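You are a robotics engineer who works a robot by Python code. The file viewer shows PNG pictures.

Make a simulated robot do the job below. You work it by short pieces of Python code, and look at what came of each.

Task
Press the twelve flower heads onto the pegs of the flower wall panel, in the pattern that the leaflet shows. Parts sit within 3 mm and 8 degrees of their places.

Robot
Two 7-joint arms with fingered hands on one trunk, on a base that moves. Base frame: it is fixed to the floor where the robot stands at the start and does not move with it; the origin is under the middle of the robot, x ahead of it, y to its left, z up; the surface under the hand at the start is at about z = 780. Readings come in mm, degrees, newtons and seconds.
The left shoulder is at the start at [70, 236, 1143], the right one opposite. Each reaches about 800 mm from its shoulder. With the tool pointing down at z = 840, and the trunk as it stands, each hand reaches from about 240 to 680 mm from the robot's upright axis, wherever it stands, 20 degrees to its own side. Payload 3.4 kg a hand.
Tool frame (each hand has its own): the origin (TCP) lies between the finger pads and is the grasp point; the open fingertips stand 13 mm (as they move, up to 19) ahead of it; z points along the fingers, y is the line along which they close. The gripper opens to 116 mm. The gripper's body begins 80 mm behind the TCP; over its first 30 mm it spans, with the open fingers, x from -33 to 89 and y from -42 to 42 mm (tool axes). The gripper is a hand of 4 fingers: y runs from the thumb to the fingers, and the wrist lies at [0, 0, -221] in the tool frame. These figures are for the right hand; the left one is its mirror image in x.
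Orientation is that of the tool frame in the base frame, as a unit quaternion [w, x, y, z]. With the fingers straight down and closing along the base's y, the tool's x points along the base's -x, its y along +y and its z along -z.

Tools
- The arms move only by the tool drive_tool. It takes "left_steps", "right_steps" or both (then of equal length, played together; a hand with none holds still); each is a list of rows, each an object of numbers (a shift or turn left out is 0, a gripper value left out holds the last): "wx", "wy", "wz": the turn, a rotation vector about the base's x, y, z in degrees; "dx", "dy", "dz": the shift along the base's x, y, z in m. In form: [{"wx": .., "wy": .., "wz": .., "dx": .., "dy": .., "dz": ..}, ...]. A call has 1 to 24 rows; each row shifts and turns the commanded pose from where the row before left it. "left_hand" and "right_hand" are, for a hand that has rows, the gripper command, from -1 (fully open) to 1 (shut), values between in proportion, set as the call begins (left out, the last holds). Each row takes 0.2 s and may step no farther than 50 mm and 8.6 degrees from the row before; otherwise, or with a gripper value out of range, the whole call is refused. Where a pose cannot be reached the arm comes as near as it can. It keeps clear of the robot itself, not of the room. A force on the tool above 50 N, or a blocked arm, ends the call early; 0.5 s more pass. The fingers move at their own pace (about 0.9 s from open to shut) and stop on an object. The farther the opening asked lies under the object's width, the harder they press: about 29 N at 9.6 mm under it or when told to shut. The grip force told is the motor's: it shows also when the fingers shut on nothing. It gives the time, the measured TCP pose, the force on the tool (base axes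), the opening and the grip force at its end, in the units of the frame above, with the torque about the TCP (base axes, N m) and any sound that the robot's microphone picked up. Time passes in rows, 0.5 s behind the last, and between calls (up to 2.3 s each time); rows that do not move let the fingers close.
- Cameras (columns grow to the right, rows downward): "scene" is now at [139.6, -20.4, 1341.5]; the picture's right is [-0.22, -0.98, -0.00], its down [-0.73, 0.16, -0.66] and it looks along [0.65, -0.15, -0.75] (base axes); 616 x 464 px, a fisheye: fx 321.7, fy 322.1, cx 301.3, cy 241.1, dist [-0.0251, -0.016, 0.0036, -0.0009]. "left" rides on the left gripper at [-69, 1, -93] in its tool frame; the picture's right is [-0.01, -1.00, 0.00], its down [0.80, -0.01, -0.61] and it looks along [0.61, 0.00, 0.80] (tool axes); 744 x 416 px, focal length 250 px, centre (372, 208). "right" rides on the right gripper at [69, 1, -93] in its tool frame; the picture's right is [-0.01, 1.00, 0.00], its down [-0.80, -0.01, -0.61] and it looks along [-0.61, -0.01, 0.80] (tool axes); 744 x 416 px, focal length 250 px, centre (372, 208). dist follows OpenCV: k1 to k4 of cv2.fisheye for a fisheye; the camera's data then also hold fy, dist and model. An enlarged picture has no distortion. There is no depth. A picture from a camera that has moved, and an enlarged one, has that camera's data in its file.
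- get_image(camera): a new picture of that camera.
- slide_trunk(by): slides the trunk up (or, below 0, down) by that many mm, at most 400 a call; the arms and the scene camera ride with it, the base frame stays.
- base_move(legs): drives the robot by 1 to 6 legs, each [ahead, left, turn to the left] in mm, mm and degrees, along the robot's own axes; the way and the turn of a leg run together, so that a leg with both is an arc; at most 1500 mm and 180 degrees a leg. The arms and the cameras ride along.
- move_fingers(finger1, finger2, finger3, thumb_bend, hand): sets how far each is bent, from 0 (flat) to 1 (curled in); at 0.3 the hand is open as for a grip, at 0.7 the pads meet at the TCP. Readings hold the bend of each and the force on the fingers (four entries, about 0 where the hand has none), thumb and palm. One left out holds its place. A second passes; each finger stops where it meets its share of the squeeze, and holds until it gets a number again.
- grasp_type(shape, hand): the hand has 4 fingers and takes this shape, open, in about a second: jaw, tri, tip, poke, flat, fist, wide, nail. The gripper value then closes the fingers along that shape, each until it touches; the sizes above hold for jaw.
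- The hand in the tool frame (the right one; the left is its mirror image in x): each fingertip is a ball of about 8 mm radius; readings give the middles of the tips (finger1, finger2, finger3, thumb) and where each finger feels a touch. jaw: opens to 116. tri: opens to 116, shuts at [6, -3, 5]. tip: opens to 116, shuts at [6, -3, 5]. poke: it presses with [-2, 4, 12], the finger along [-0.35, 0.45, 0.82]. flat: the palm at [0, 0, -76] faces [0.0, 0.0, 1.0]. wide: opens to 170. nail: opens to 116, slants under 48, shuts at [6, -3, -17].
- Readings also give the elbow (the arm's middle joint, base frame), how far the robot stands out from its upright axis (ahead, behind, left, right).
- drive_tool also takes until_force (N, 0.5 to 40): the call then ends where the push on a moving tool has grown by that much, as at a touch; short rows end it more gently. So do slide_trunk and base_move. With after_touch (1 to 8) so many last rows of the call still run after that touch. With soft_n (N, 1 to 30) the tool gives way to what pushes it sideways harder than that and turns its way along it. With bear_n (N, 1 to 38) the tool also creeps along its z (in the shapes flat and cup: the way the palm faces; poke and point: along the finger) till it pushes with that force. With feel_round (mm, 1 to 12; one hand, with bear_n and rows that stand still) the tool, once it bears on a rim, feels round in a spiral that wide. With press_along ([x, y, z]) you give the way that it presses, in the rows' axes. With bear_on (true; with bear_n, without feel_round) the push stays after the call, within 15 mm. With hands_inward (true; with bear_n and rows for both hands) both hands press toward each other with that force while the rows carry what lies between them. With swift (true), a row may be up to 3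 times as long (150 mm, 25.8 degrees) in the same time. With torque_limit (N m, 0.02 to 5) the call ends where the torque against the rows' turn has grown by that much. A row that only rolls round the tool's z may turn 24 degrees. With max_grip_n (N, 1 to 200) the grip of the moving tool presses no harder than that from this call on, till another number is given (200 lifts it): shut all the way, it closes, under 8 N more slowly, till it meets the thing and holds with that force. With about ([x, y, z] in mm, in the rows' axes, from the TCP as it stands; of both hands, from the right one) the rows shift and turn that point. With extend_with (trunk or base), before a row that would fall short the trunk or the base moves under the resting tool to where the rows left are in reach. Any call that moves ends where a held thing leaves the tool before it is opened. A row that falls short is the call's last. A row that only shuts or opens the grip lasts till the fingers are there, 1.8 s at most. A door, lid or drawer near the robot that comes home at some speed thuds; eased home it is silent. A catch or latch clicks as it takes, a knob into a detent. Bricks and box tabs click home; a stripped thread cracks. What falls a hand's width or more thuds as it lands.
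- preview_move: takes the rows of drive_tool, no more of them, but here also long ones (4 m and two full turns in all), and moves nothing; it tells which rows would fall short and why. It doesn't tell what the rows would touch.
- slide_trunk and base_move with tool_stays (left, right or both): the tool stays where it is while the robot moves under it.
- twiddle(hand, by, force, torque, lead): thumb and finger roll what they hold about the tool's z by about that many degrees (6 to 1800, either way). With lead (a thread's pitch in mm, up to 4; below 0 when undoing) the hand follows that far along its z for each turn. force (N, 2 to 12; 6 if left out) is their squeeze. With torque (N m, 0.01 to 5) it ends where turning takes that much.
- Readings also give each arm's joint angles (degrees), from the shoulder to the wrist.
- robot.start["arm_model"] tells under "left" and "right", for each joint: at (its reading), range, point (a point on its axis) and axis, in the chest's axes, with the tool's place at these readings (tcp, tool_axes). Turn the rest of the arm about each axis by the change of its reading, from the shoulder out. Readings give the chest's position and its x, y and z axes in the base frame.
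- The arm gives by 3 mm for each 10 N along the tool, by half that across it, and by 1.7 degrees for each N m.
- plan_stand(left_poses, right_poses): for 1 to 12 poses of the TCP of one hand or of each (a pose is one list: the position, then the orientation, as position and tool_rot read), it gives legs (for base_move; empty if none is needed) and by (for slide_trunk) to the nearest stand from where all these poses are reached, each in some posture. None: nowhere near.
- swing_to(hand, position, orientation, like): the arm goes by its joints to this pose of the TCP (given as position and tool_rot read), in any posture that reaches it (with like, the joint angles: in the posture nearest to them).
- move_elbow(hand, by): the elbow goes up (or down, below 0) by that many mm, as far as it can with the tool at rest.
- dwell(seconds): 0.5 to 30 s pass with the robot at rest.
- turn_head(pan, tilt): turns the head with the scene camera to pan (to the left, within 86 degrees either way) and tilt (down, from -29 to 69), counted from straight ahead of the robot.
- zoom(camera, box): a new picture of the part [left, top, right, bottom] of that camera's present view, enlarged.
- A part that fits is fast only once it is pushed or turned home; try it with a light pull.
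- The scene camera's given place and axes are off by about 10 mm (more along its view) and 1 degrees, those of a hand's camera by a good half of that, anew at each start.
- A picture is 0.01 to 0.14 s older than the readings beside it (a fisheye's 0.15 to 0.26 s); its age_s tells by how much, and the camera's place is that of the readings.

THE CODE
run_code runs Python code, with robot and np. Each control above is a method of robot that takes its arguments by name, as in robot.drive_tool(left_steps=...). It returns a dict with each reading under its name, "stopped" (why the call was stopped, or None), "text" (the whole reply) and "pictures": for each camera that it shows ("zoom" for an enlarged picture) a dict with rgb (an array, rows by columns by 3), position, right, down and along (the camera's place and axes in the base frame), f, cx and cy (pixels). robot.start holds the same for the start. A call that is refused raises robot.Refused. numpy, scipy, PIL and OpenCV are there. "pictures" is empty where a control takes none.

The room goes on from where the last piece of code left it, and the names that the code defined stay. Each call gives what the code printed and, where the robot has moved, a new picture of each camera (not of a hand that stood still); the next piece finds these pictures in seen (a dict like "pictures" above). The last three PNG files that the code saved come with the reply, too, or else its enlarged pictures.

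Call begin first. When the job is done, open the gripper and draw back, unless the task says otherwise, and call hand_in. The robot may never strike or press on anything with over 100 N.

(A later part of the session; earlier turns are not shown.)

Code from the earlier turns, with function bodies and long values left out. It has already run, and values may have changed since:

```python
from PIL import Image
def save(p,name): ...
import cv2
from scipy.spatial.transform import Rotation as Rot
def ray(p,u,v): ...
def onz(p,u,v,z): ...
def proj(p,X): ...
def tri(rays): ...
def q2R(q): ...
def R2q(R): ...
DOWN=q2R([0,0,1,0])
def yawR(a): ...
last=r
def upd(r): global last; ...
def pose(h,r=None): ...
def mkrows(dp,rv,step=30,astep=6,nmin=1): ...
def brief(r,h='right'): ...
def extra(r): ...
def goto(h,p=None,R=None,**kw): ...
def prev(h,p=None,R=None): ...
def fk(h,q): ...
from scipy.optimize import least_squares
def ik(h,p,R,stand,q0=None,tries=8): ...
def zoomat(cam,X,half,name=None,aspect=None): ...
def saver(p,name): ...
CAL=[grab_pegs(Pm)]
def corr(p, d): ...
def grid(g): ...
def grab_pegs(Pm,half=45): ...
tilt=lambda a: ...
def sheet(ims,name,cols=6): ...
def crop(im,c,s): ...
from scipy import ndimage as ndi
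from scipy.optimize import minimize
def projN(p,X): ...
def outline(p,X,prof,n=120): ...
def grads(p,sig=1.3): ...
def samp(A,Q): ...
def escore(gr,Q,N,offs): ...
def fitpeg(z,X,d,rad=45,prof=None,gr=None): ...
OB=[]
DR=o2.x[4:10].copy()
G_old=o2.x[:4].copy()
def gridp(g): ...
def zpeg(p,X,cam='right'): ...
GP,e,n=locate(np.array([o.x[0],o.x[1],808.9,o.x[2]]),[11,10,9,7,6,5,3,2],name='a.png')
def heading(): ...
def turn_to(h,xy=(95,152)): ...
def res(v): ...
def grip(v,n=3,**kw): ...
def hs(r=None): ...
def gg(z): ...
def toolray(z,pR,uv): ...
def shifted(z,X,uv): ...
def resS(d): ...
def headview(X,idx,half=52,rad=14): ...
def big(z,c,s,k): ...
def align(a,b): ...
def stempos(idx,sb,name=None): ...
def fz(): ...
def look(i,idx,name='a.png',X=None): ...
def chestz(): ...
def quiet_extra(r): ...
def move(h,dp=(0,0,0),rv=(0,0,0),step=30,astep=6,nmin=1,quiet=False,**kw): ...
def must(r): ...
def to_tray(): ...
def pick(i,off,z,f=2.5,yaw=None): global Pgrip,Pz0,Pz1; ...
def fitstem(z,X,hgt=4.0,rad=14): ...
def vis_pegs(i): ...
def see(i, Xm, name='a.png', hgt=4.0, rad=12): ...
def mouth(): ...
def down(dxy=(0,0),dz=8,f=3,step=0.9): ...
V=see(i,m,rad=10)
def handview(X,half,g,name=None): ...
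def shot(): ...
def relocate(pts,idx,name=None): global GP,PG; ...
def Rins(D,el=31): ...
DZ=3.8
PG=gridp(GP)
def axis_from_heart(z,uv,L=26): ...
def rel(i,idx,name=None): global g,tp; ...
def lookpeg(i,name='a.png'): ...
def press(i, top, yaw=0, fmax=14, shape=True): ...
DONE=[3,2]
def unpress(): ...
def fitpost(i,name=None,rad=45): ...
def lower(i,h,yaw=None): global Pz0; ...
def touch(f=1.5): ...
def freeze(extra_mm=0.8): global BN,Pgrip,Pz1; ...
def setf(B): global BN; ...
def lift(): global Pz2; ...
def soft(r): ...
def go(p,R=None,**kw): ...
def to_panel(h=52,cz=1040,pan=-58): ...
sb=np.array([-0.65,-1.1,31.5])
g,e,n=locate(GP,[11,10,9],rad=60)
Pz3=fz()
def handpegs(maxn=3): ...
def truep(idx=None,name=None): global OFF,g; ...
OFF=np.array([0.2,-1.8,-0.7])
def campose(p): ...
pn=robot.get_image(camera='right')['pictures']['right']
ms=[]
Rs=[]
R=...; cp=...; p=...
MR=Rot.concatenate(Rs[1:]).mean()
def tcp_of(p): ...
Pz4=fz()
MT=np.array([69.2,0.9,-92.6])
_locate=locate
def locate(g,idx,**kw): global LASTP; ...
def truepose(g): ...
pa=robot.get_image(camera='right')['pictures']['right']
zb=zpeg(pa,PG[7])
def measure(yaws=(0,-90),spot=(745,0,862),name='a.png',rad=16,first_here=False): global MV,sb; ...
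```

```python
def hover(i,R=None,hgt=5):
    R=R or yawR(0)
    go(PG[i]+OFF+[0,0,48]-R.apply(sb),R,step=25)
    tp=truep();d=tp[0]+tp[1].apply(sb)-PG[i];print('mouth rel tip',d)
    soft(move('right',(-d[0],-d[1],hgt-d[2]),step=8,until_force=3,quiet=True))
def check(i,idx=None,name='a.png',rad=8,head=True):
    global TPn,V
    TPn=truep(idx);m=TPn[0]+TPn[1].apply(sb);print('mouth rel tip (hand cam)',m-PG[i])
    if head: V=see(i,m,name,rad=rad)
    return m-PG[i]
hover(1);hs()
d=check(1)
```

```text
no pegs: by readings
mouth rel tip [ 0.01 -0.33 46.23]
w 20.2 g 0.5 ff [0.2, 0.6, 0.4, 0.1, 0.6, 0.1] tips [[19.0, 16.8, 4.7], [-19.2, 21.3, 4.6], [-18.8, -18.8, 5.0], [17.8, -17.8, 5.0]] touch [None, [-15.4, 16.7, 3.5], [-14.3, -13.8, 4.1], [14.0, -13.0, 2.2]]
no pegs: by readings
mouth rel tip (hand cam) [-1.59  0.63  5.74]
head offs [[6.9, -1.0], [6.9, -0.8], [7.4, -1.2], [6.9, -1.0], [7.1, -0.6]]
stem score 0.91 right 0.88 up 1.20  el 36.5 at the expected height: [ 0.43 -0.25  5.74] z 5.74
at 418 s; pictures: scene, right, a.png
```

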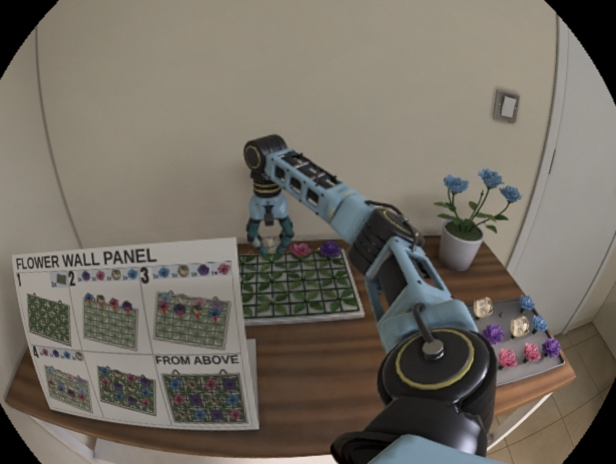

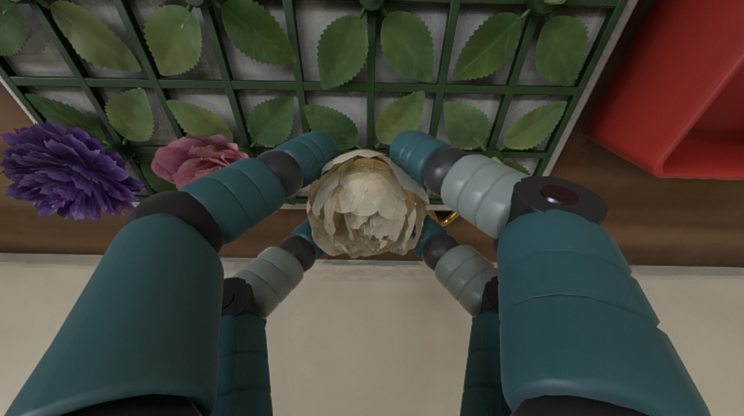

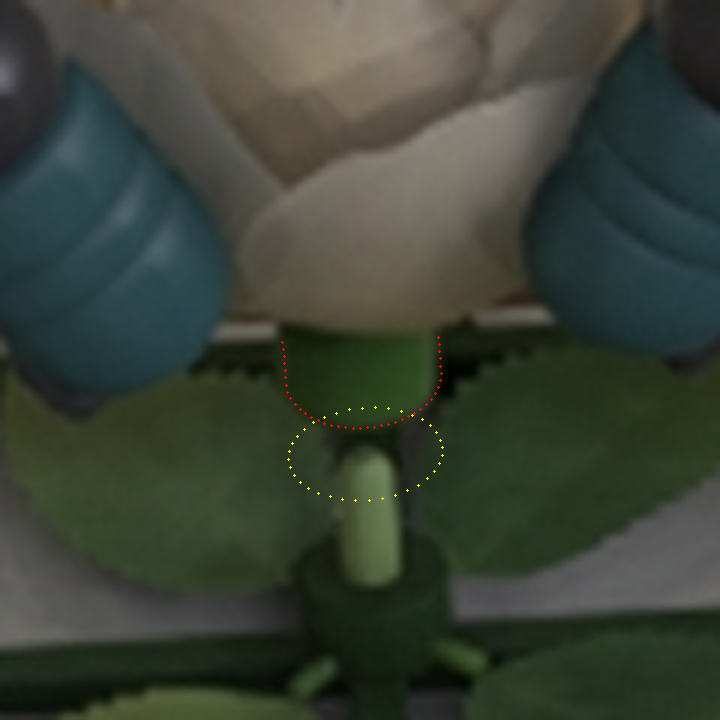

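```python
def barpts(g,cam,w,zt):
    Rz=Rot.from_euler('z',g[3],degrees=True).as_matrix();cl=Rz.T@(cam-np.array(g[:3]));P=[];N=[]
    ts=np.arange(-140,140.1,1.5);ts=ts[np.abs((ts+17.5)%35-17.5)>7]
    for x in np.arange(-70,71,35):
        s=np.sign(x-cl[0])
        for y in ts: P.append((x+s*w/2,y,zt));N.append((s,0,0))
    for y in np.arange(-105,106,35):
        s=np.sign(y-cl[1])
        for x in ts[np.abs(ts)<100]:
            P.append((x,y+s*w/2,zt));N.append((0,s,0))
            if abs(y-cl[1])<6: P.append((x,y-s*w/2,zt));N.append((0,-s,0))
    return np.array(P)@Rz.T+np.array(g[:3]),np.array(N)@Rz.T
BW,BZ=3.6,-13.0
def barfit(p,g,w=None,zt=None,vmax=124,sig=0.7,rng=2.5,draw=None):
    c=corr(p,DR);P,N=barpts(g,c['position'],w or BW,zt or BZ)
    ok=(P-c['position'])@c['along']>30;P=P[ok];N=N[ok];u=projN(c,P)
    ok=(u[:,0]>60)&(u[:,0]<684)&(u[:,1]>8)&(u[:,1]<vmax);P=P[ok];N=N[ok];u=u[ok]
    T=np.cross(N,[0,0,1]);t=projN(c,P+T*0.1)-u;n=np.stack([t[:,1],-t[:,0]],1);n*=np.sign(((projN(c,P+N*0.1)-u)*n).sum(1))[:,None];n/=np.linalg.norm(n,axis=1)[:,None]
    I=np.sqrt(np.asarray(p['rgb']).astype(np.float32)[...,0]+3)
    gx=ndi.gaussian_filter(I,sig,order=(0,1));gy=ndi.gaussian_filter(I,sig,order=(1,0))
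    def sc(d):
        q=projN(c,P+d)-0.5;q=[q[:,1],q[:,0]]
        return np.tanh((ndi.map_coordinates(gx,q,order=1)*n[:,0]+ndi.map_coordinates(gy,q,order=1)*n[:,1])/1.5).mean()
    a=np.arange(-rng,rng+.01,0.5);best=max(((sc(np.array([x,y,z])),x,y,z) for x in a for y in a for z in (-1.5,0,1.5)))
    o=minimize(lambda d:-sc(d),np.array(best[1:]),method='Nelder-Mead',options=dict(xatol=0.01,fatol=1e-5,initial_simplex=np.array(best[1:])+np.vstack([np.zeros(3),np.eye(3)*0.4])))
    if draw:
        im=cv2.resize(np.asarray(p['rgb']).astype(np.uint8)[:140],None,fx=2,fy=2)
        for q in projN(c,P+o.x)*2: im[int(np.clip(q[1],0,279)),int(np.clip(q[0],0,1487))]=(255,0,0)
        Image.fromarray(im).save(draw)
    return o.x,-o.fun,len(P)
refs=[]
for k,c in enumerate(CAL[:9]):
    ob=[(i,corr(z,DR),uv) for kk,i,z,uv,s in OB if kk==k]
    o=least_squares(lambda v:np.concatenate([projN(cc,gridp(v)[i])-uv for i,cc,uv in ob]),G_old+[0,0,DZ,0]);refs.append((c['full'],o.x))
for w,zt in ((3.0,-13),(3.6,-13),(3.0,-14),(3.6,-14),(3.6,-15)):
    E=np.array([np.r_[barfit(p,g_,w,zt,rng=1.5)[:2]] for p,g_ in refs]);print(w,zt,'mean',E.mean(0),'sd',E.std(0))
```

```text
3.0 -13 mean [ 0.47  0.28 -2.62  0.28] sd [0.43 0.17 0.32 0.04]
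3.6 -13 mean [ 0.44  0.29 -3.34  0.3 ] sd [0.23 0.12 0.18 0.04]
3.0 -14 mean [ 0.46  0.28 -1.61  0.28] sd [0.45 0.17 0.33 0.04]
3.6 -14 mean [ 0.45  0.29 -2.34  0.3 ] sd [0.23 0.12 0.18 0.04]
3.6 -15 mean [ 0.45  0.29 -1.34  0.3 ] sd [0.23 0.12 0.19 0.04]
at 418 s; pictures: none, as the robot has not moved
```

```python
for w,zt in ((3.6,-16.3),(4.0,-16.8),(4.4,-17.2)):
    E=np.array([np.r_[barfit(p,g_,w,zt,rng=1.0)[:2]] for p,g_ in refs]);print(w,zt,'mean',E.mean(0),'sd',E.std(0))
    if w==4.0:print(E)
BW,BZ=4.0,-16.8
pn=robot.get_image(camera='right')['pictures']['right'];g0=GP.copy();g0[:3]+=OFF
print(barfit(pn,g0,draw='a.png'))
```

```text
3.6 -16.3 mean [ 0.44  0.28 -0.03  0.3 ] sd [0.23 0.12 0.18 0.04]
4.0 -16.8 mean [ 0.39  0.29 -0.    0.31] sd [0.17 0.13 0.15 0.04]
[[ 0.72  0.18  0.17  0.34]
 [ 0.52  0.32 -0.08  0.31]
 [ 0.49  0.13  0.04  0.22]
 [ 0.2   0.34 -0.15  0.28]
 [ 0.23  0.48  0.18  0.32]
 [ 0.28  0.49  0.18  0.32]
 [ 0.47  0.11  0.07  0.3 ]
 [ 0.23  0.23 -0.26  0.37]
 [ 0.32  0.35 -0.15  0.31]]
4.4 -17.2 mean [ 0.31  0.29 -0.09  0.31] sd [0.12 0.17 0.16 0.04]
(array([2.03, 0.43, 0.42]), np.float64(0.3640668906134554), 252)
at 418 s; pictures: a.png
```

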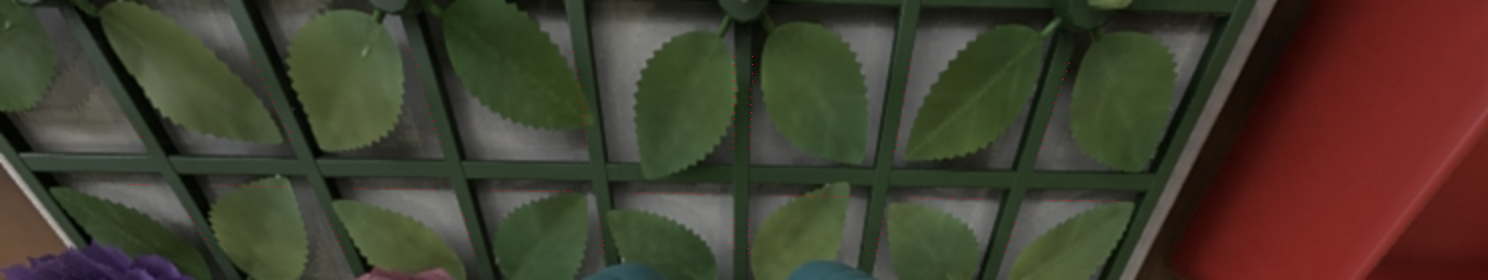

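```python
def barfit(p,g,w=None,zt=None,vmax=124,sig=0.7,rng=2.5,draw=None):
    c=corr(p,DR);P,N=barpts(g,c['position'],w or BW,zt or BZ)
    ok=(P-c['position'])@c['along']>30;P=P[ok];N=N[ok];u=projN(c,P)
    ok=(u[:,0]>60)&(u[:,0]<684)&(u[:,1]>8)&(u[:,1]<vmax);P=P[ok];N=N[ok];u=u[ok]
    T=np.cross(N,[0,0,1]);t=projN(c,P+T*0.1)-u;n=np.stack([t[:,1],-t[:,0]],1);n*=np.sign(((projN(c,P+N*0.1)-u)*n).sum(1))[:,None];n/=np.linalg.norm(n,axis=1)[:,None]
    A=np.asarray(p['rgb']).astype(np.float32);I=-(A[...,1]-A[...,0]*1.15)
    gx=ndi.gaussian_filter(I,sig,order=(0,1));gy=ndi.gaussian_filter(I,sig,order=(1,0))
    def sc(d):
        q=projN(c,P+d)-0.5;q=[q[:,1],q[:,0]]
        return np.tanh((ndi.map_coordinates(gx,q,order=1)*n[:,0]+ndi.map_coordinates(gy,q,order=1)*n[:,1])/6).mean()
    a=np.arange(-rng,rng+.01,0.5);best=max(((sc(np.array([x,y,z])),x,y,z) for x in a for y in a for z in (-1.5,0,1.5)))
    o=minimize(lambda d:-sc(d),np.array(best[1:]),method='Nelder-Mead',options=dict(xatol=0.01,fatol=1e-5,initial_simplex=np.array(best[1:])+np.vstack([np.zeros(3),np.eye(3)*0.4])))
    if draw:
        im=cv2.resize(np.asarray(p['rgb']).astype(np.uint8)[:140],None,fx=2,fy=2)
        for q in projN(c,P+o.x)*2: im[int(np.clip(q[1],0,279)),int(np.clip(q[0],0,1487))]=(255,0,0)
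        Image.fromarray(im).save(draw)
    return o.x,-o.fun,len(P)
for w,zt in ((3.0,-15.5),(3.4,-16),(3.8,-16),(4.2,-16.5)):
    E=np.array([np.r_[barfit(p,g_,w,zt,rng=1.0)[:2]] for p,g_ in refs]);print(w,zt,'mean',E.mean(0),'sd',E.std(0),barfit(pn,g0,w,zt))
print(barfit(pn,g0,3.8,-16,draw='a.png'))
```

```text
3.0 -15.5 mean [ 0.14  0.07 -0.21  0.56] sd [0.19 0.12 0.18 0.05] (array([-0.26,  0.4 ,  0.07]), np.float64(0.5795531005379371), 248)
3.4 -16 mean [ 0.1   0.1  -0.21  0.57] sd [0.11 0.08 0.1  0.06] (array([-0.38,  0.39,  0.23]), np.float64(0.5883173694449597), 249)
3.8 -16 mean [ 0.04  0.13 -0.71  0.57] sd [0.05 0.09 0.1  0.06] (array([-0.52,  0.44, -0.06]), np.float64(0.5846451882766881), 249)
4.2 -16.5 mean [-0.03  0.12 -0.65  0.57] sd [0.06 0.13 0.2  0.06] (array([-0.63,  0.41,  0.1 ]), np.float64(0.575028256355353), 250)
(array([-0.52,  0.44, -0.06]), np.float64(0.5846451882766881), 249)
at 418 s; pictures: a.png
```

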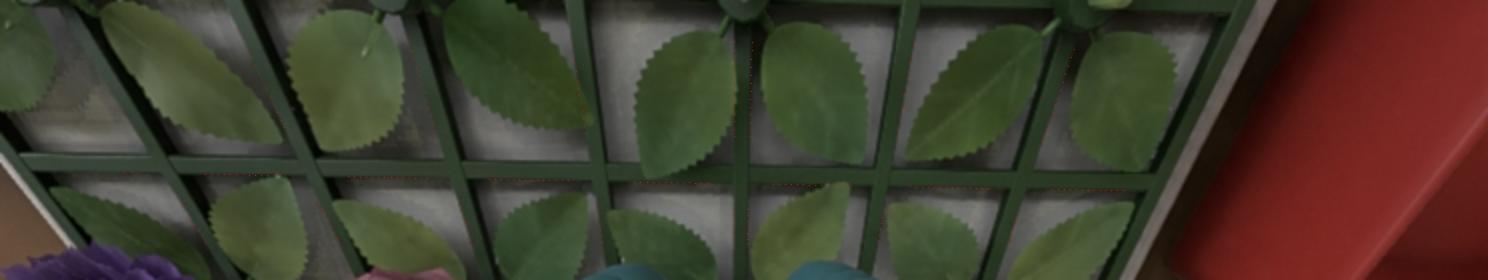

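```python
BW,BZ=3.75,-16.6
def truep(idx=None,name=None):
    global g,LASTP
    LASTP=robot.get_image(camera='right')['pictures']['right'];g0=GP.copy();g0[:3]+=OFF
    d,s,n=barfit(LASTP,g0,draw=name,rng=3);g=g0.copy();g[:3]+=d-[0.05,0.1,0]
    print('bars off',(g-GP)[:3],'score %.2f n %d'%(s,n))
    if s<0.35: raise RuntimeError('panel not found where expected')
    return truepose(g)
d=check(1)
def fuse(i):
    # shift the mouth estimate onto the head camera's ray (least change)
    global sb
    m=TPn[0]+TPn[1].apply(sb)+V['e'];sb=TPn[1].inv().apply(m-TPn[0]);print('fused mouth rel tip',m-PG[i],'sb',sb);return m-PG[i]
```

```text
bars off [-0.32 -1.46 -0.1 ] score 0.56 n 251
mouth rel tip (hand cam) [-1.14 -0.49  4.27]
head offs [[6.9, -1.0], [6.9, -0.8], [7.4, -1.2], [6.9, -1.0], [7.1, -0.6]]
stem score 0.91 right -0.16 up 1.97  el 36.5 at the expected height: [ 2.18 -0.33  4.27] z 4.27
at 418 s; pictures: a.png
```

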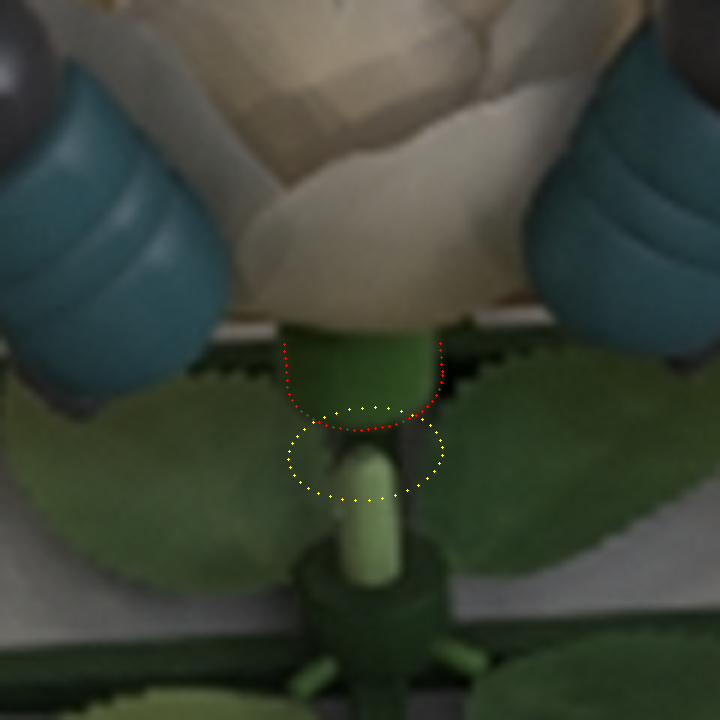

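```python
def rayerr(z,tp_,uv,s):
    o_,d_=ray(z,*uv);X=tp_[0]+tp_[1].apply(s);v=np.r_[d_[:2]/np.linalg.norm(d_[:2]),0];rt=np.array([v[1],-v[0],0]);up=np.cross(rt,d_);e=o_+d_*((X-o_)@d_)-X
    return np.array([e@rt,e@up])
def joint(i):
    global sb
    f=lambda v:np.r_[np.concatenate([(rayerr(z,t,uv,v[:3])-v[3:])/0.25 for z,t,uv in MV]),rayerr(V['z'],TPn,V['uv'],v[:3])/0.2,v[3:]/2]
    o=least_squares(f,np.r_[sb,0,0]);sb=o.x[:3];d=TPn[0]+TPn[1].apply(sb)-PG[i];print('sb',sb,'bias',o.x[3:],'res',o.fun[:-2].round(1),'mouth rel tip',d);return d
d=joint(1)
Pz5=fz();sheet([gg(z) for z in (Pz3,Pz4,Pz5)],'b.png',3)
```

```text
sb [-2.11  1.21 27.44] bias [ 0.62 -2.06] res [ 0.4  1.3 -0.3 -1.4  0.9  0.1] mouth rel tip [-1.43 -0.13  6.91]
at 418 s; pictures: b.png
```

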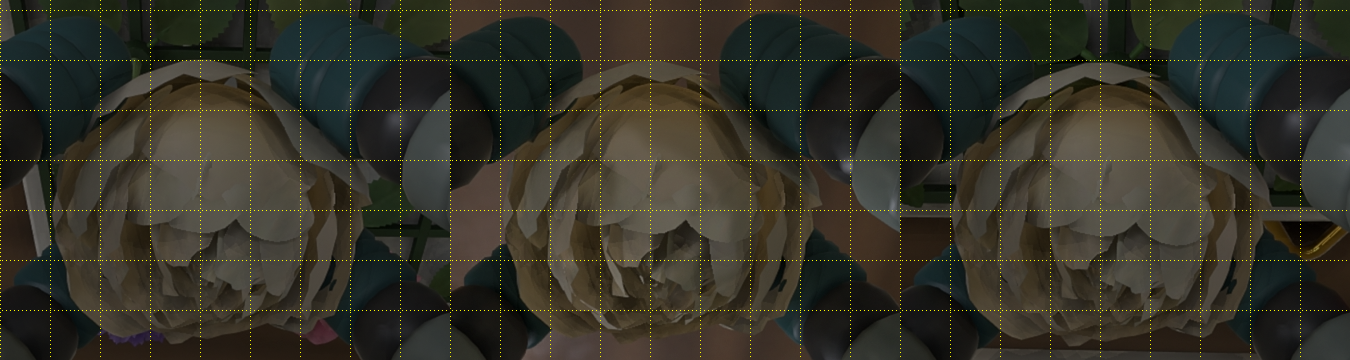

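```python
VA=(V['z'],TPn,V['uv'])
def turnabout(a,dz=0,dxy=(0,0),**kw):
    p,R=pose('right');R2=Rot.from_euler('z',a,degrees=True)*R
    return soft(move('right',R.apply(sb)-R2.apply(sb)+[dxy[0],dxy[1],dz],(0,0,a),astep=7,quiet=True,**kw))
soft(move('right',(1,0,14),step=7,quiet=True));turnabout(-85)
d=check(1,rad=14)
VB=(V['z'],TPn,V['uv'])
s2,e=tri([toolray(*v) for v in (VA,VB)]);print(s2,e)
for v in MV: print(rayerr(*v,s2))
```

```text
bars off [ 0.82 -1.09 -0.72] score 0.52 n 217
mouth rel tip (hand cam) [-2.19 -2.09 21.4 ]
head offs [[6.5, -0.6], [6.5, -0.4], [7.1, -0.8], [6.5, -0.6], [6.7, -0.6]]
stem score 0.98 right 0.16 up -0.77  el 35.5 at the expected height: [-3.51 -2.25 21.4 ] z 21.4
[-2.36  0.9  27.9 ] [np.float64(0.26394589124357143), np.float64(0.26394589124356105)]
[ 0.37 -1.25]
[ 0.33 -2.25]
at 423 s; pictures: scene, right, a.png
```

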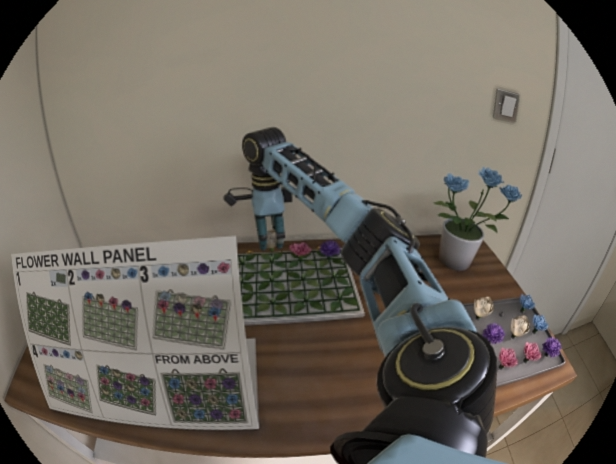

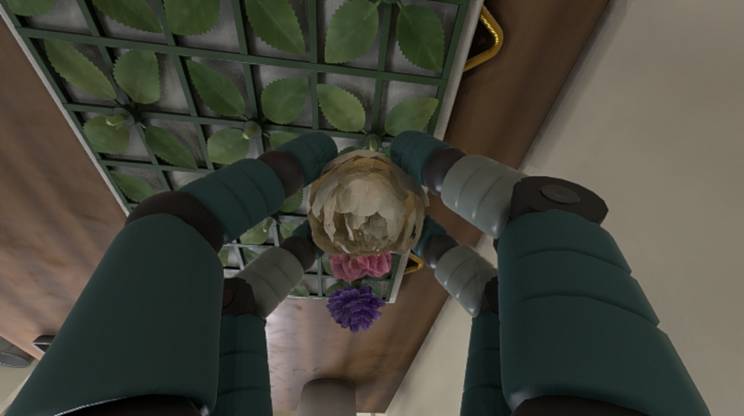

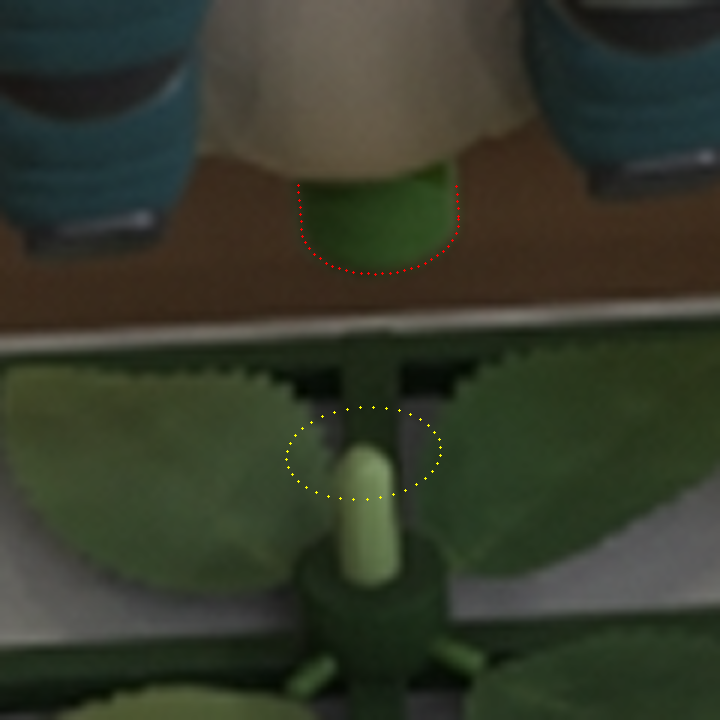

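```python
sb=s2
def relm(i):
    global TPn
    TPn=truep();d=TPn[0]+TPn[1].apply(sb)-PG[i];print('   mouth rel tip',d);return d
turnabout(85)
d=relm(1)
def approach(i,d,hgt=3,tol=0.35,n=4):
    soft(move('right',(-d[0],-d[1],hgt-d[2]),step=6,until_force=3,quiet=True));d=relm(i)
    for k in range(n):
        if np.hypot(d[0],d[1])<tol:break
        soft(move('right',(-d[0]*0.9,-d[1]*0.9,0),quiet=True));d=relm(i)
    return d
d=approach(1,d);hs()
```

```text
bars off [ 0.18 -1.41 -0.31] score 0.58 n 297
   mouth rel tip [-1.32 -2.44 20.55]
bars off [-0.26 -1.17 -0.93] score 0.53 n 243
   mouth rel tip [ 0.07 -0.49  3.08]
bars off [-0.32 -1.15 -0.9 ] score 0.53 n 243
   mouth rel tip [ 0.15 -0.11  3.07]
w 20.2 g 0.5 ff [0.2, 0.7, 0.3, 0.0, 0.6, 0.1] tips [[19.0, 16.8, 4.7], [-19.2, 21.3, 4.6], [-18.8, -18.8, 5.0], [17.8, -17.8, 5.0]] touch [None, [-15.5, 15.6, 3.0], [-13.6, -14.3, 4.7], [13.2, -13.0, 1.7]]
at 428 s; pictures: scene, right
```

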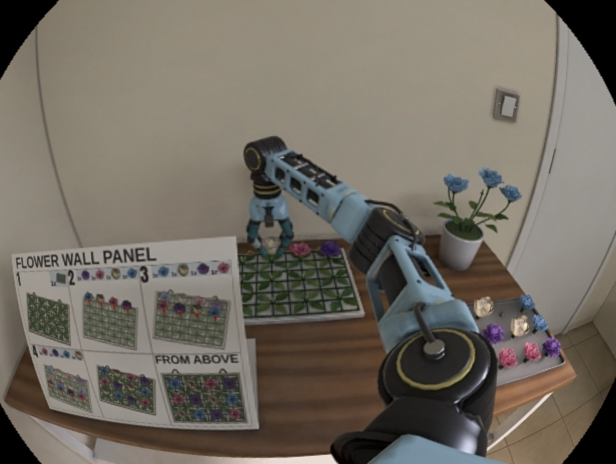

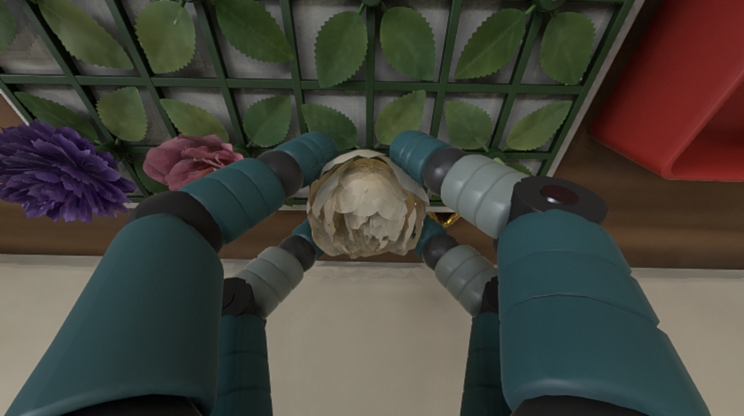

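```python
Pa=fz()
soft(move('right',(0,0,-6),step=1,quiet=True));hs()
d=check(1,rad=6);Pb=fz();sheet([gg(Pa),gg(Pb)],'b.png',2)
```

```text
['stopped in row 6 (right hand): the held thing left the tool; the commanded pose is now the measured one']
right pos [837.4 183.9 837.8] rot [0.11 0.   0.  ] F [0.1, 0.6, 0.5] w 19.7 g 0.3 stop stopped in row 6 (right hand): the held thing left the tool; the commanded pose is now the measured one
w 19.7 g 0.3 ff [0.2, 0.1, 0.1, 0.0, 0.2, 0.0] tips [[19.0, 16.8, 4.7], [-19.2, 21.3, 4.6], [-18.8, -18.8, 5.0], [17.8, -17.8, 5.0]] touch None
bars off [ 1.26 -0.66 -0.06] score 0.54 n 240
mouth rel tip (hand cam) [-0.36 -0.1  -2.97]
head offs [[6.7, -1.0], [6.3, -0.8], [7.1, -1.0], [6.5, -1.0]]
stem score 0.84 right 0.09 up 1.54  el 36.8 at the expected height: [ 2.21 -0.19 -2.97] z -2.97
at 429 s; pictures: scene, right, a.png, b.png
```

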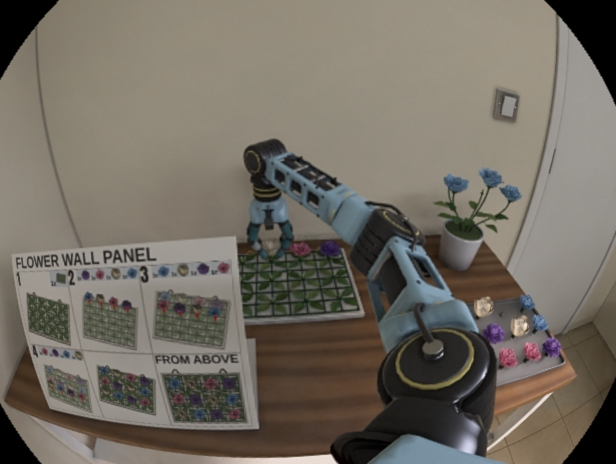

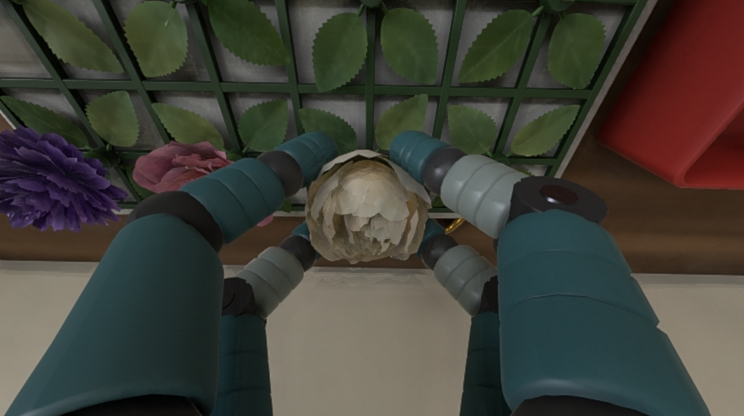

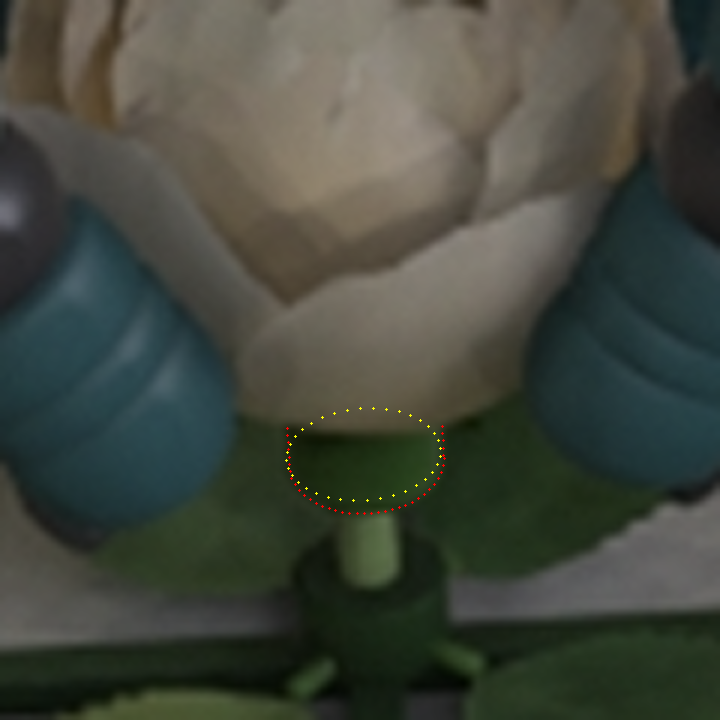

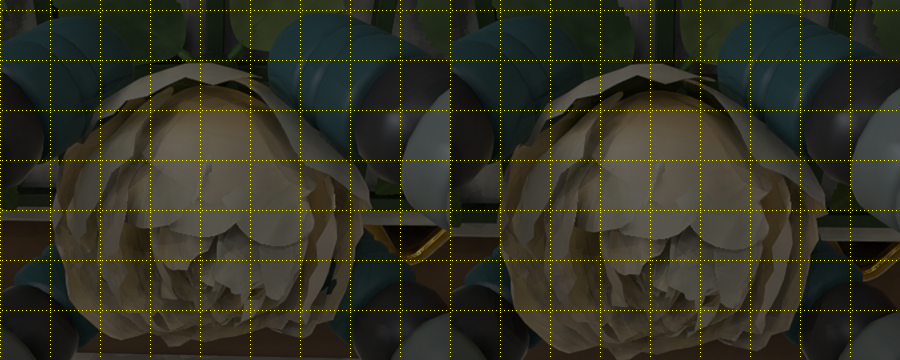

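```python
def wiggle(rad=1.0,turns=1,shift=(0,0),dz=0,n=8):
    pts=[np.array([0,0,0.])]
    N=n*turns
    for k in range(1,N+1):
        a=2*np.pi*k/n;f=min(1,k/2);pts.append(np.array([rad*f*np.cos(a)+shift[0]*min(1,k/3),rad*f*np.sin(a)+shift[1]*min(1,k/3),dz*k/N]))
    pts.append(np.array([shift[0],shift[1],dz]))
    rows=[dict(dx=float(d[0])/1000,dy=float(d[1])/1000,dz=float(d[2])/1000) for d in np.diff(pts,axis=0)]
    r=upd(robot.drive_tool(right_steps=rows));brief(r);hs();return r
r=wiggle(1.0,1,shift=(2.0,0))
d=check(1,rad=9);Pc=fz();sheet([gg(Pa),gg(Pb),gg(Pc)],'b.png',3)
```

```text
right pos [839.5 183.2 838.1] rot [0.11 0.   0.  ] F [0.0, -0.1, -0.3] w 19.7 g 0.1 stop None
w 19.7 g 0.1 ff [0.0, 0.0, 0.1, 0.1, 0.0, 0.0] tips [[19.0, 16.8, 4.7], [-19.2, 21.3, 4.6], [-18.8, -18.8, 5.0], [17.8, -17.8, 5.0]] touch None
bars off [-0.39 -1.54  0.58] score 0.54 n 242
mouth rel tip (hand cam) [ 1.46 -0.3  -3.03]
head offs [[6.7, -0.8], [6.7, -0.4], [7.3, -0.8], [6.7, -0.6]]
stem score 0.86 right -1.64 up 2.52  el 36.7 at the expected height: [ 5.68  1.35 -3.03] z -3.03
at 431 s; pictures: scene, a.png, b.png
```

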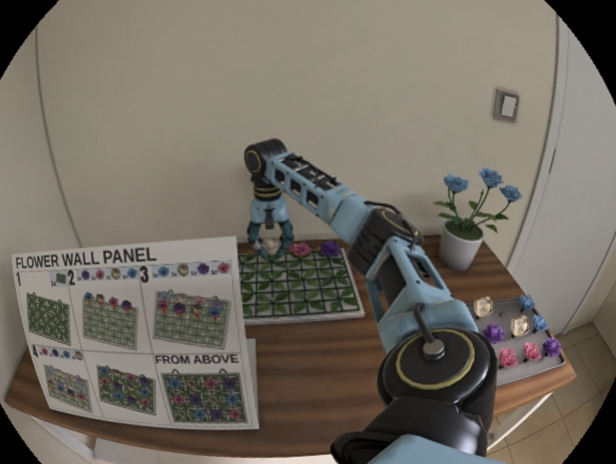

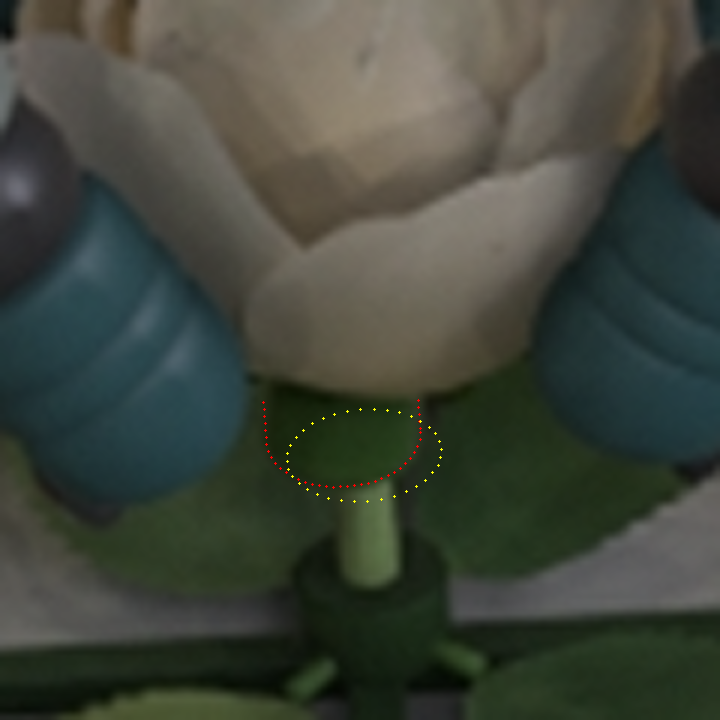

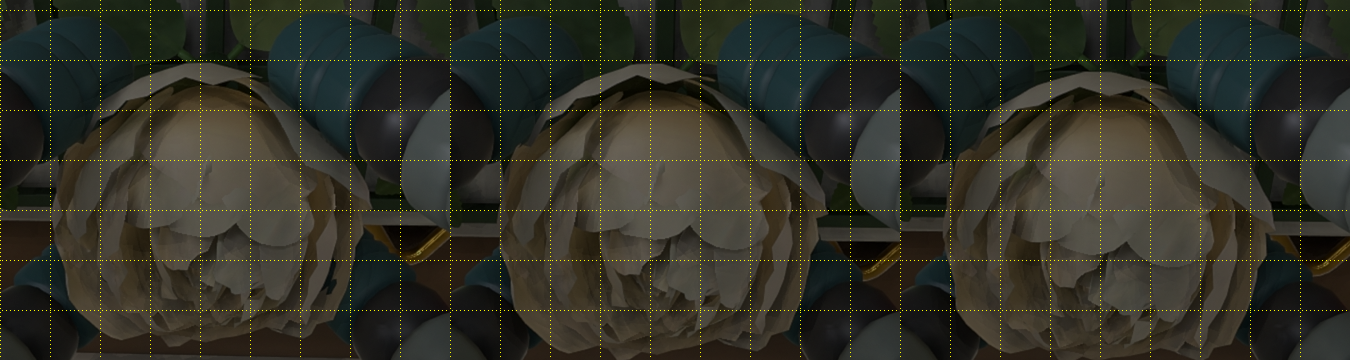

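```python
r=upd(robot.drive_tool(right_steps=[{}],max_grip_n=6))
r=setf(BN+0.03);print(r['right_force'])
d=check(1,rad=9);Pd=fz();sheet([gg(Pc),gg(Pd)],'b.png',2)
print('mouth if on the tip:',onz(V['z'],*V['uv'],PG[1][2])-PG[1])
```

```text
w 12.8 g 2.6 ff [1.5, 1.4, 1.6, 0.0, 0.7, 0.1] tips [[18.8, 14.7, 5.6], [-19.5, 20.3, 4.9], [-20.1, -16.0, 4.9], [19.4, -14.3, 5.1]] touch [[13.1, 12.1, 1.8], [-14.9, 15.7, 2.6], [-13.0, -11.5, 3.2], [14.3, -9.0, 2.8]]
[-0.7, -0.2, -0.2]
bars off [-0.44 -1.55  0.63] score 0.52 n 241
mouth rel tip (hand cam) [ 1.37 -0.28 -3.1 ]
head offs [[6.7, -0.8], [6.5, -0.6], [7.1, -0.8], [6.7, -0.6]]
stem score 0.78 right -2.22 up 2.16  el 36.7 at the expected height: [ 4.98  1.95 -3.1 ] z -3.1
mouth if on the tip: [0.81 1.94 0.  ]
at 433 s; pictures: scene, right, a.png, b.png
```

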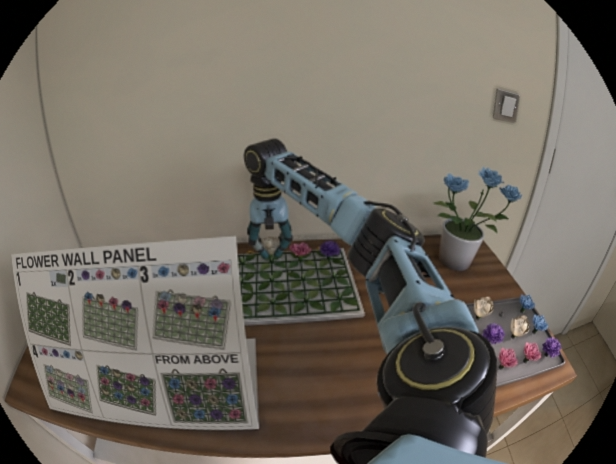

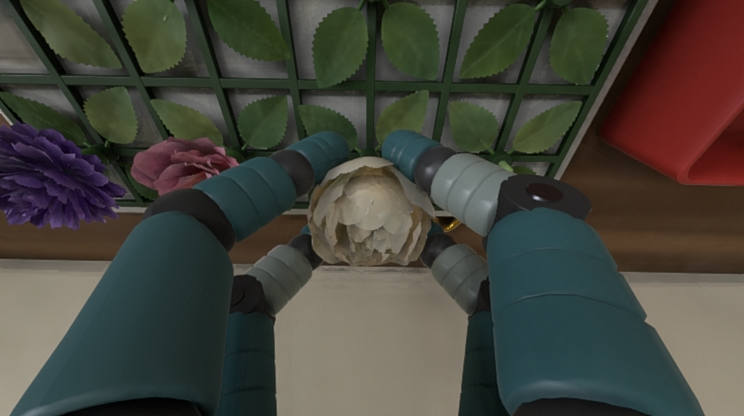

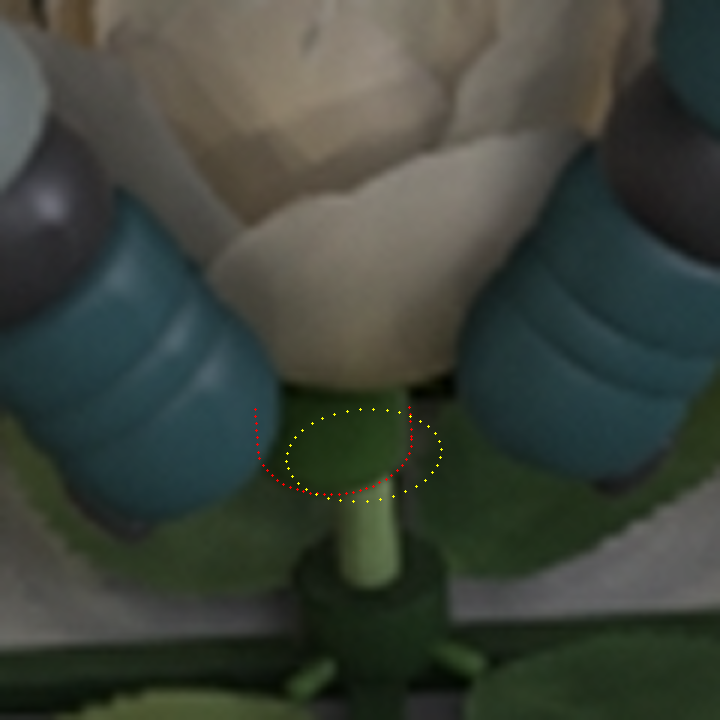

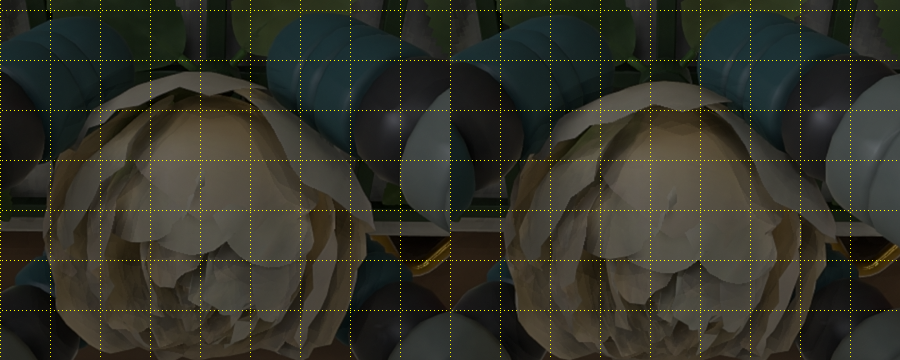

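```python
soft(move('right',(-2.2,-2.0,0.3),nmin=2,quiet=True));hs()
sb=TPn[1].inv().apply(PG[1]+[2.2,2.0,0]-TPn[0]);print(sb)
d=check(1,rad=5);Pe=fz();sheet([gg(Pd),gg(Pe)],'b.png',2)
print('mouth if on the tip:',onz(V['z'],*V['uv'],PG[1][2])-PG[1])
```

```text
w 12.4 g 4.4 ff [1.9, 1.9, 2.8, 0.0, 1.6, 0.1] tips [[19.3, 13.3, 4.6], [-18.9, 19.2, 5.0], [-20.1, -16.0, 4.9], [17.4, -15.1, 5.1]] touch [[12.5, 11.3, 1.7], [-14.9, 13.4, 2.9], [-14.2, -13.2, 2.1], [13.3, -9.6, 2.5]]
[-3.19  3.17 24.79]
bars off [ 0.5  -1.37  0.01] score 0.54 n 238
mouth rel tip (hand cam) [0.7  0.36 0.45]
head offs [[6.9, -1.0], [6.7, -0.8], [7.4, -1.0], [6.9, -1.0]]
stem score 0.70 right 0.49 up -0.57  el 36.7 at the expected height: [-0.25 -0.13  0.45] z 0.45
mouth if on the tip: [ 0.35 -0.13 -0.  ]
at 434 s; pictures: scene, a.png, b.png
```

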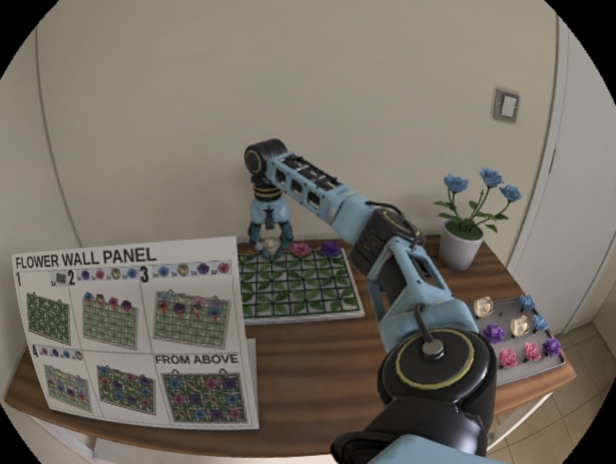

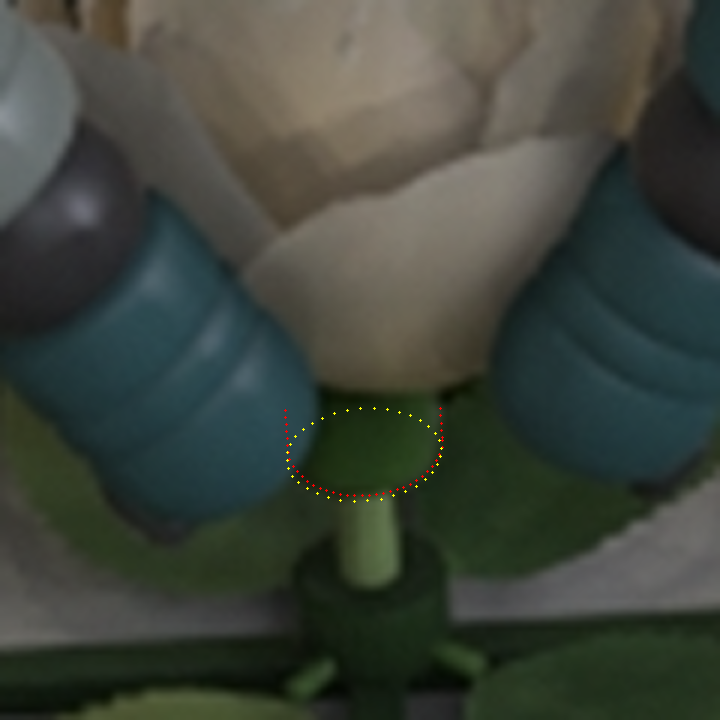

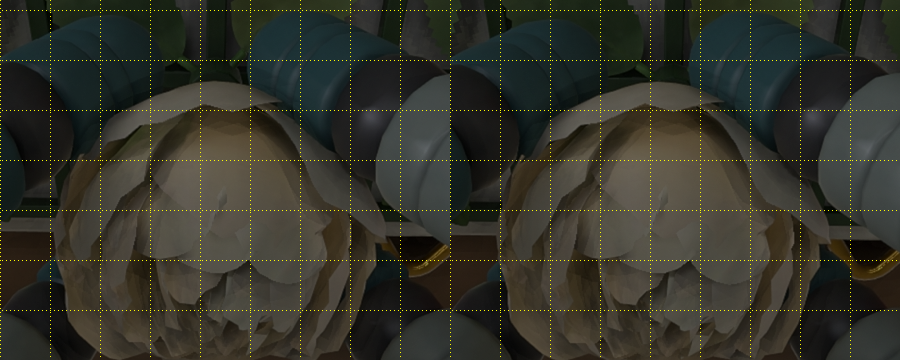

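```python
soft(move('right',(0,0,-3.5),step=0.9,quiet=True));hs();print(last['right_force'])
d=check(1,rad=9);Pf=fz();sheet([gg(Pe),gg(Pf)],'b.png',2)
X=onz(V['z'],*V['uv'],PG[1][2])-PG[1];print('mouth if on the tip:',X,'depth if centred',-X[0]*0.745)
```

```text
w 12.3 g 3.9 ff [1.7, 1.7, 2.6, 0.0, 1.7, 0.0] tips [[19.3, 13.3, 4.6], [-18.9, 19.2, 5.0], [-20.1, -16.0, 4.9], [17.4, -15.1, 5.1]] touch [[12.4, 11.5, 1.4], [-14.7, 14.6, 2.6], [-14.2, -12.9, 2.3], [13.5, -10.2, 2.8]]
[0.9, 0.3, 0.8]
bars off [-1.02 -0.94 -1.86] score 0.54 n 221
mouth rel tip (hand cam) [ 0.48  0.05 -1.53]
head offs [[6.9, -1.0], [6.5, -0.8], [7.2, -1.0], [6.9, -0.8]]
stem score 0.65 right 1.31 up -0.48  el 36.8 at the expected height: [-0.32 -1.26 -1.53] z -1.53
mouth if on the tip: [-2.36 -1.25 -0.  ] depth if centred 1.756731538799869
at 435 s; pictures: scene, a.png, b.png
```

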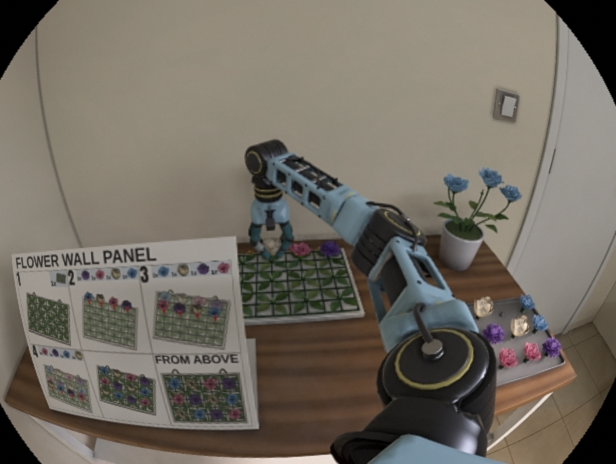

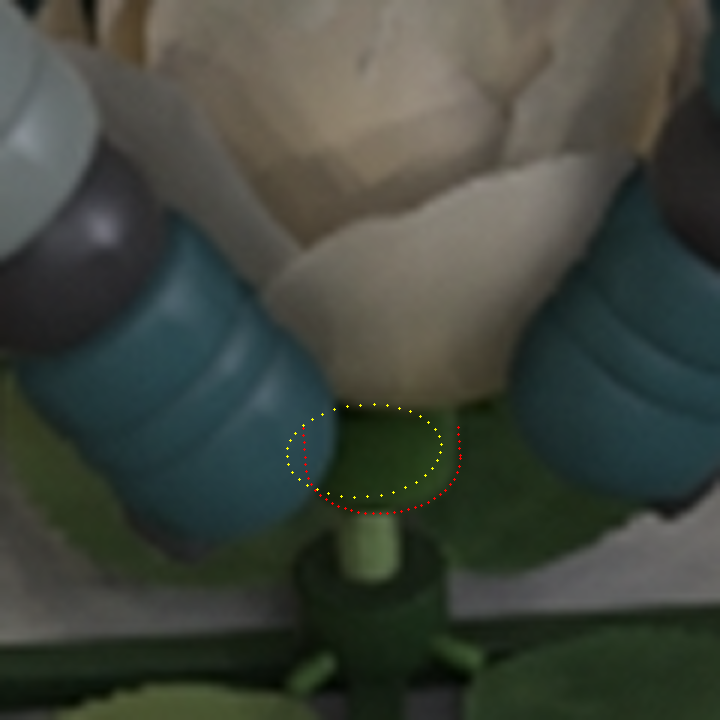

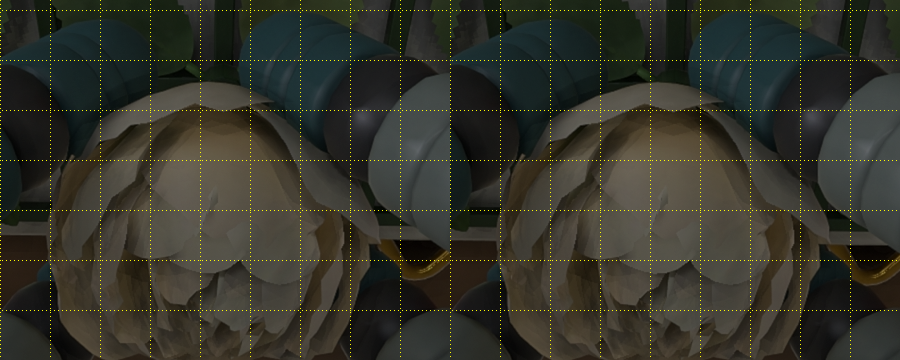

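```python
soft(move('right',(2.3,1.2,-0.3),step=0.5,quiet=True));hs()
r=upd(robot.dwell(seconds=0.5));print(r['right_mean force'])
d=check(1,rad=9);Pg=fz();sheet([gg(Pf),gg(Pg)],'b.png',2)
X=onz(V['z'],*V['uv'],PG[1][2])-PG[1];print('mouth if on the tip:',X,'depth if centred',-X[0]*0.745)
```

```text
['stopped in row 6 (right hand): the held thing left the tool; the commanded pose is now the measured one']
right pos [838.1 183.  835.1] rot [0.11 0.   0.  ] F [-0.8, 0.2, 0.4] w 11.0 g 0.0 stop stopped in row 6 (right hand): the held thing left the tool; the commanded pose is now the measured one
w 11.0 g 0.0 ff [0.1, 0.1, 0.0, 0.0, 0.0, 0.0] tips [[18.9, 12.1, 4.8], [-18.6, 14.7, 4.6], [-19.0, -12.1, 3.1], [18.8, -13.6, 5.0]] touch None
[0.02, 0.04, -0.21]
bars off [-0.74 -0.81 -0.07] score 0.53 n 233
mouth rel tip (hand cam) [ 2.22  1.16 -2.98]
head offs [[6.7, -0.8], [6.5, -0.4], [7.1, -0.8], [6.7, -0.6], [6.5, 0.5]]
stem score 0.91 right 3.93 up 3.35  el 36.6 at the expected height: [ 7.82 -2.8  -2.98] z -2.98
mouth if on the tip: [ 3.8  -2.78  0.  ] depth if centred -2.8310810636005783
at 437 s; pictures: scene, a.png, b.png
```

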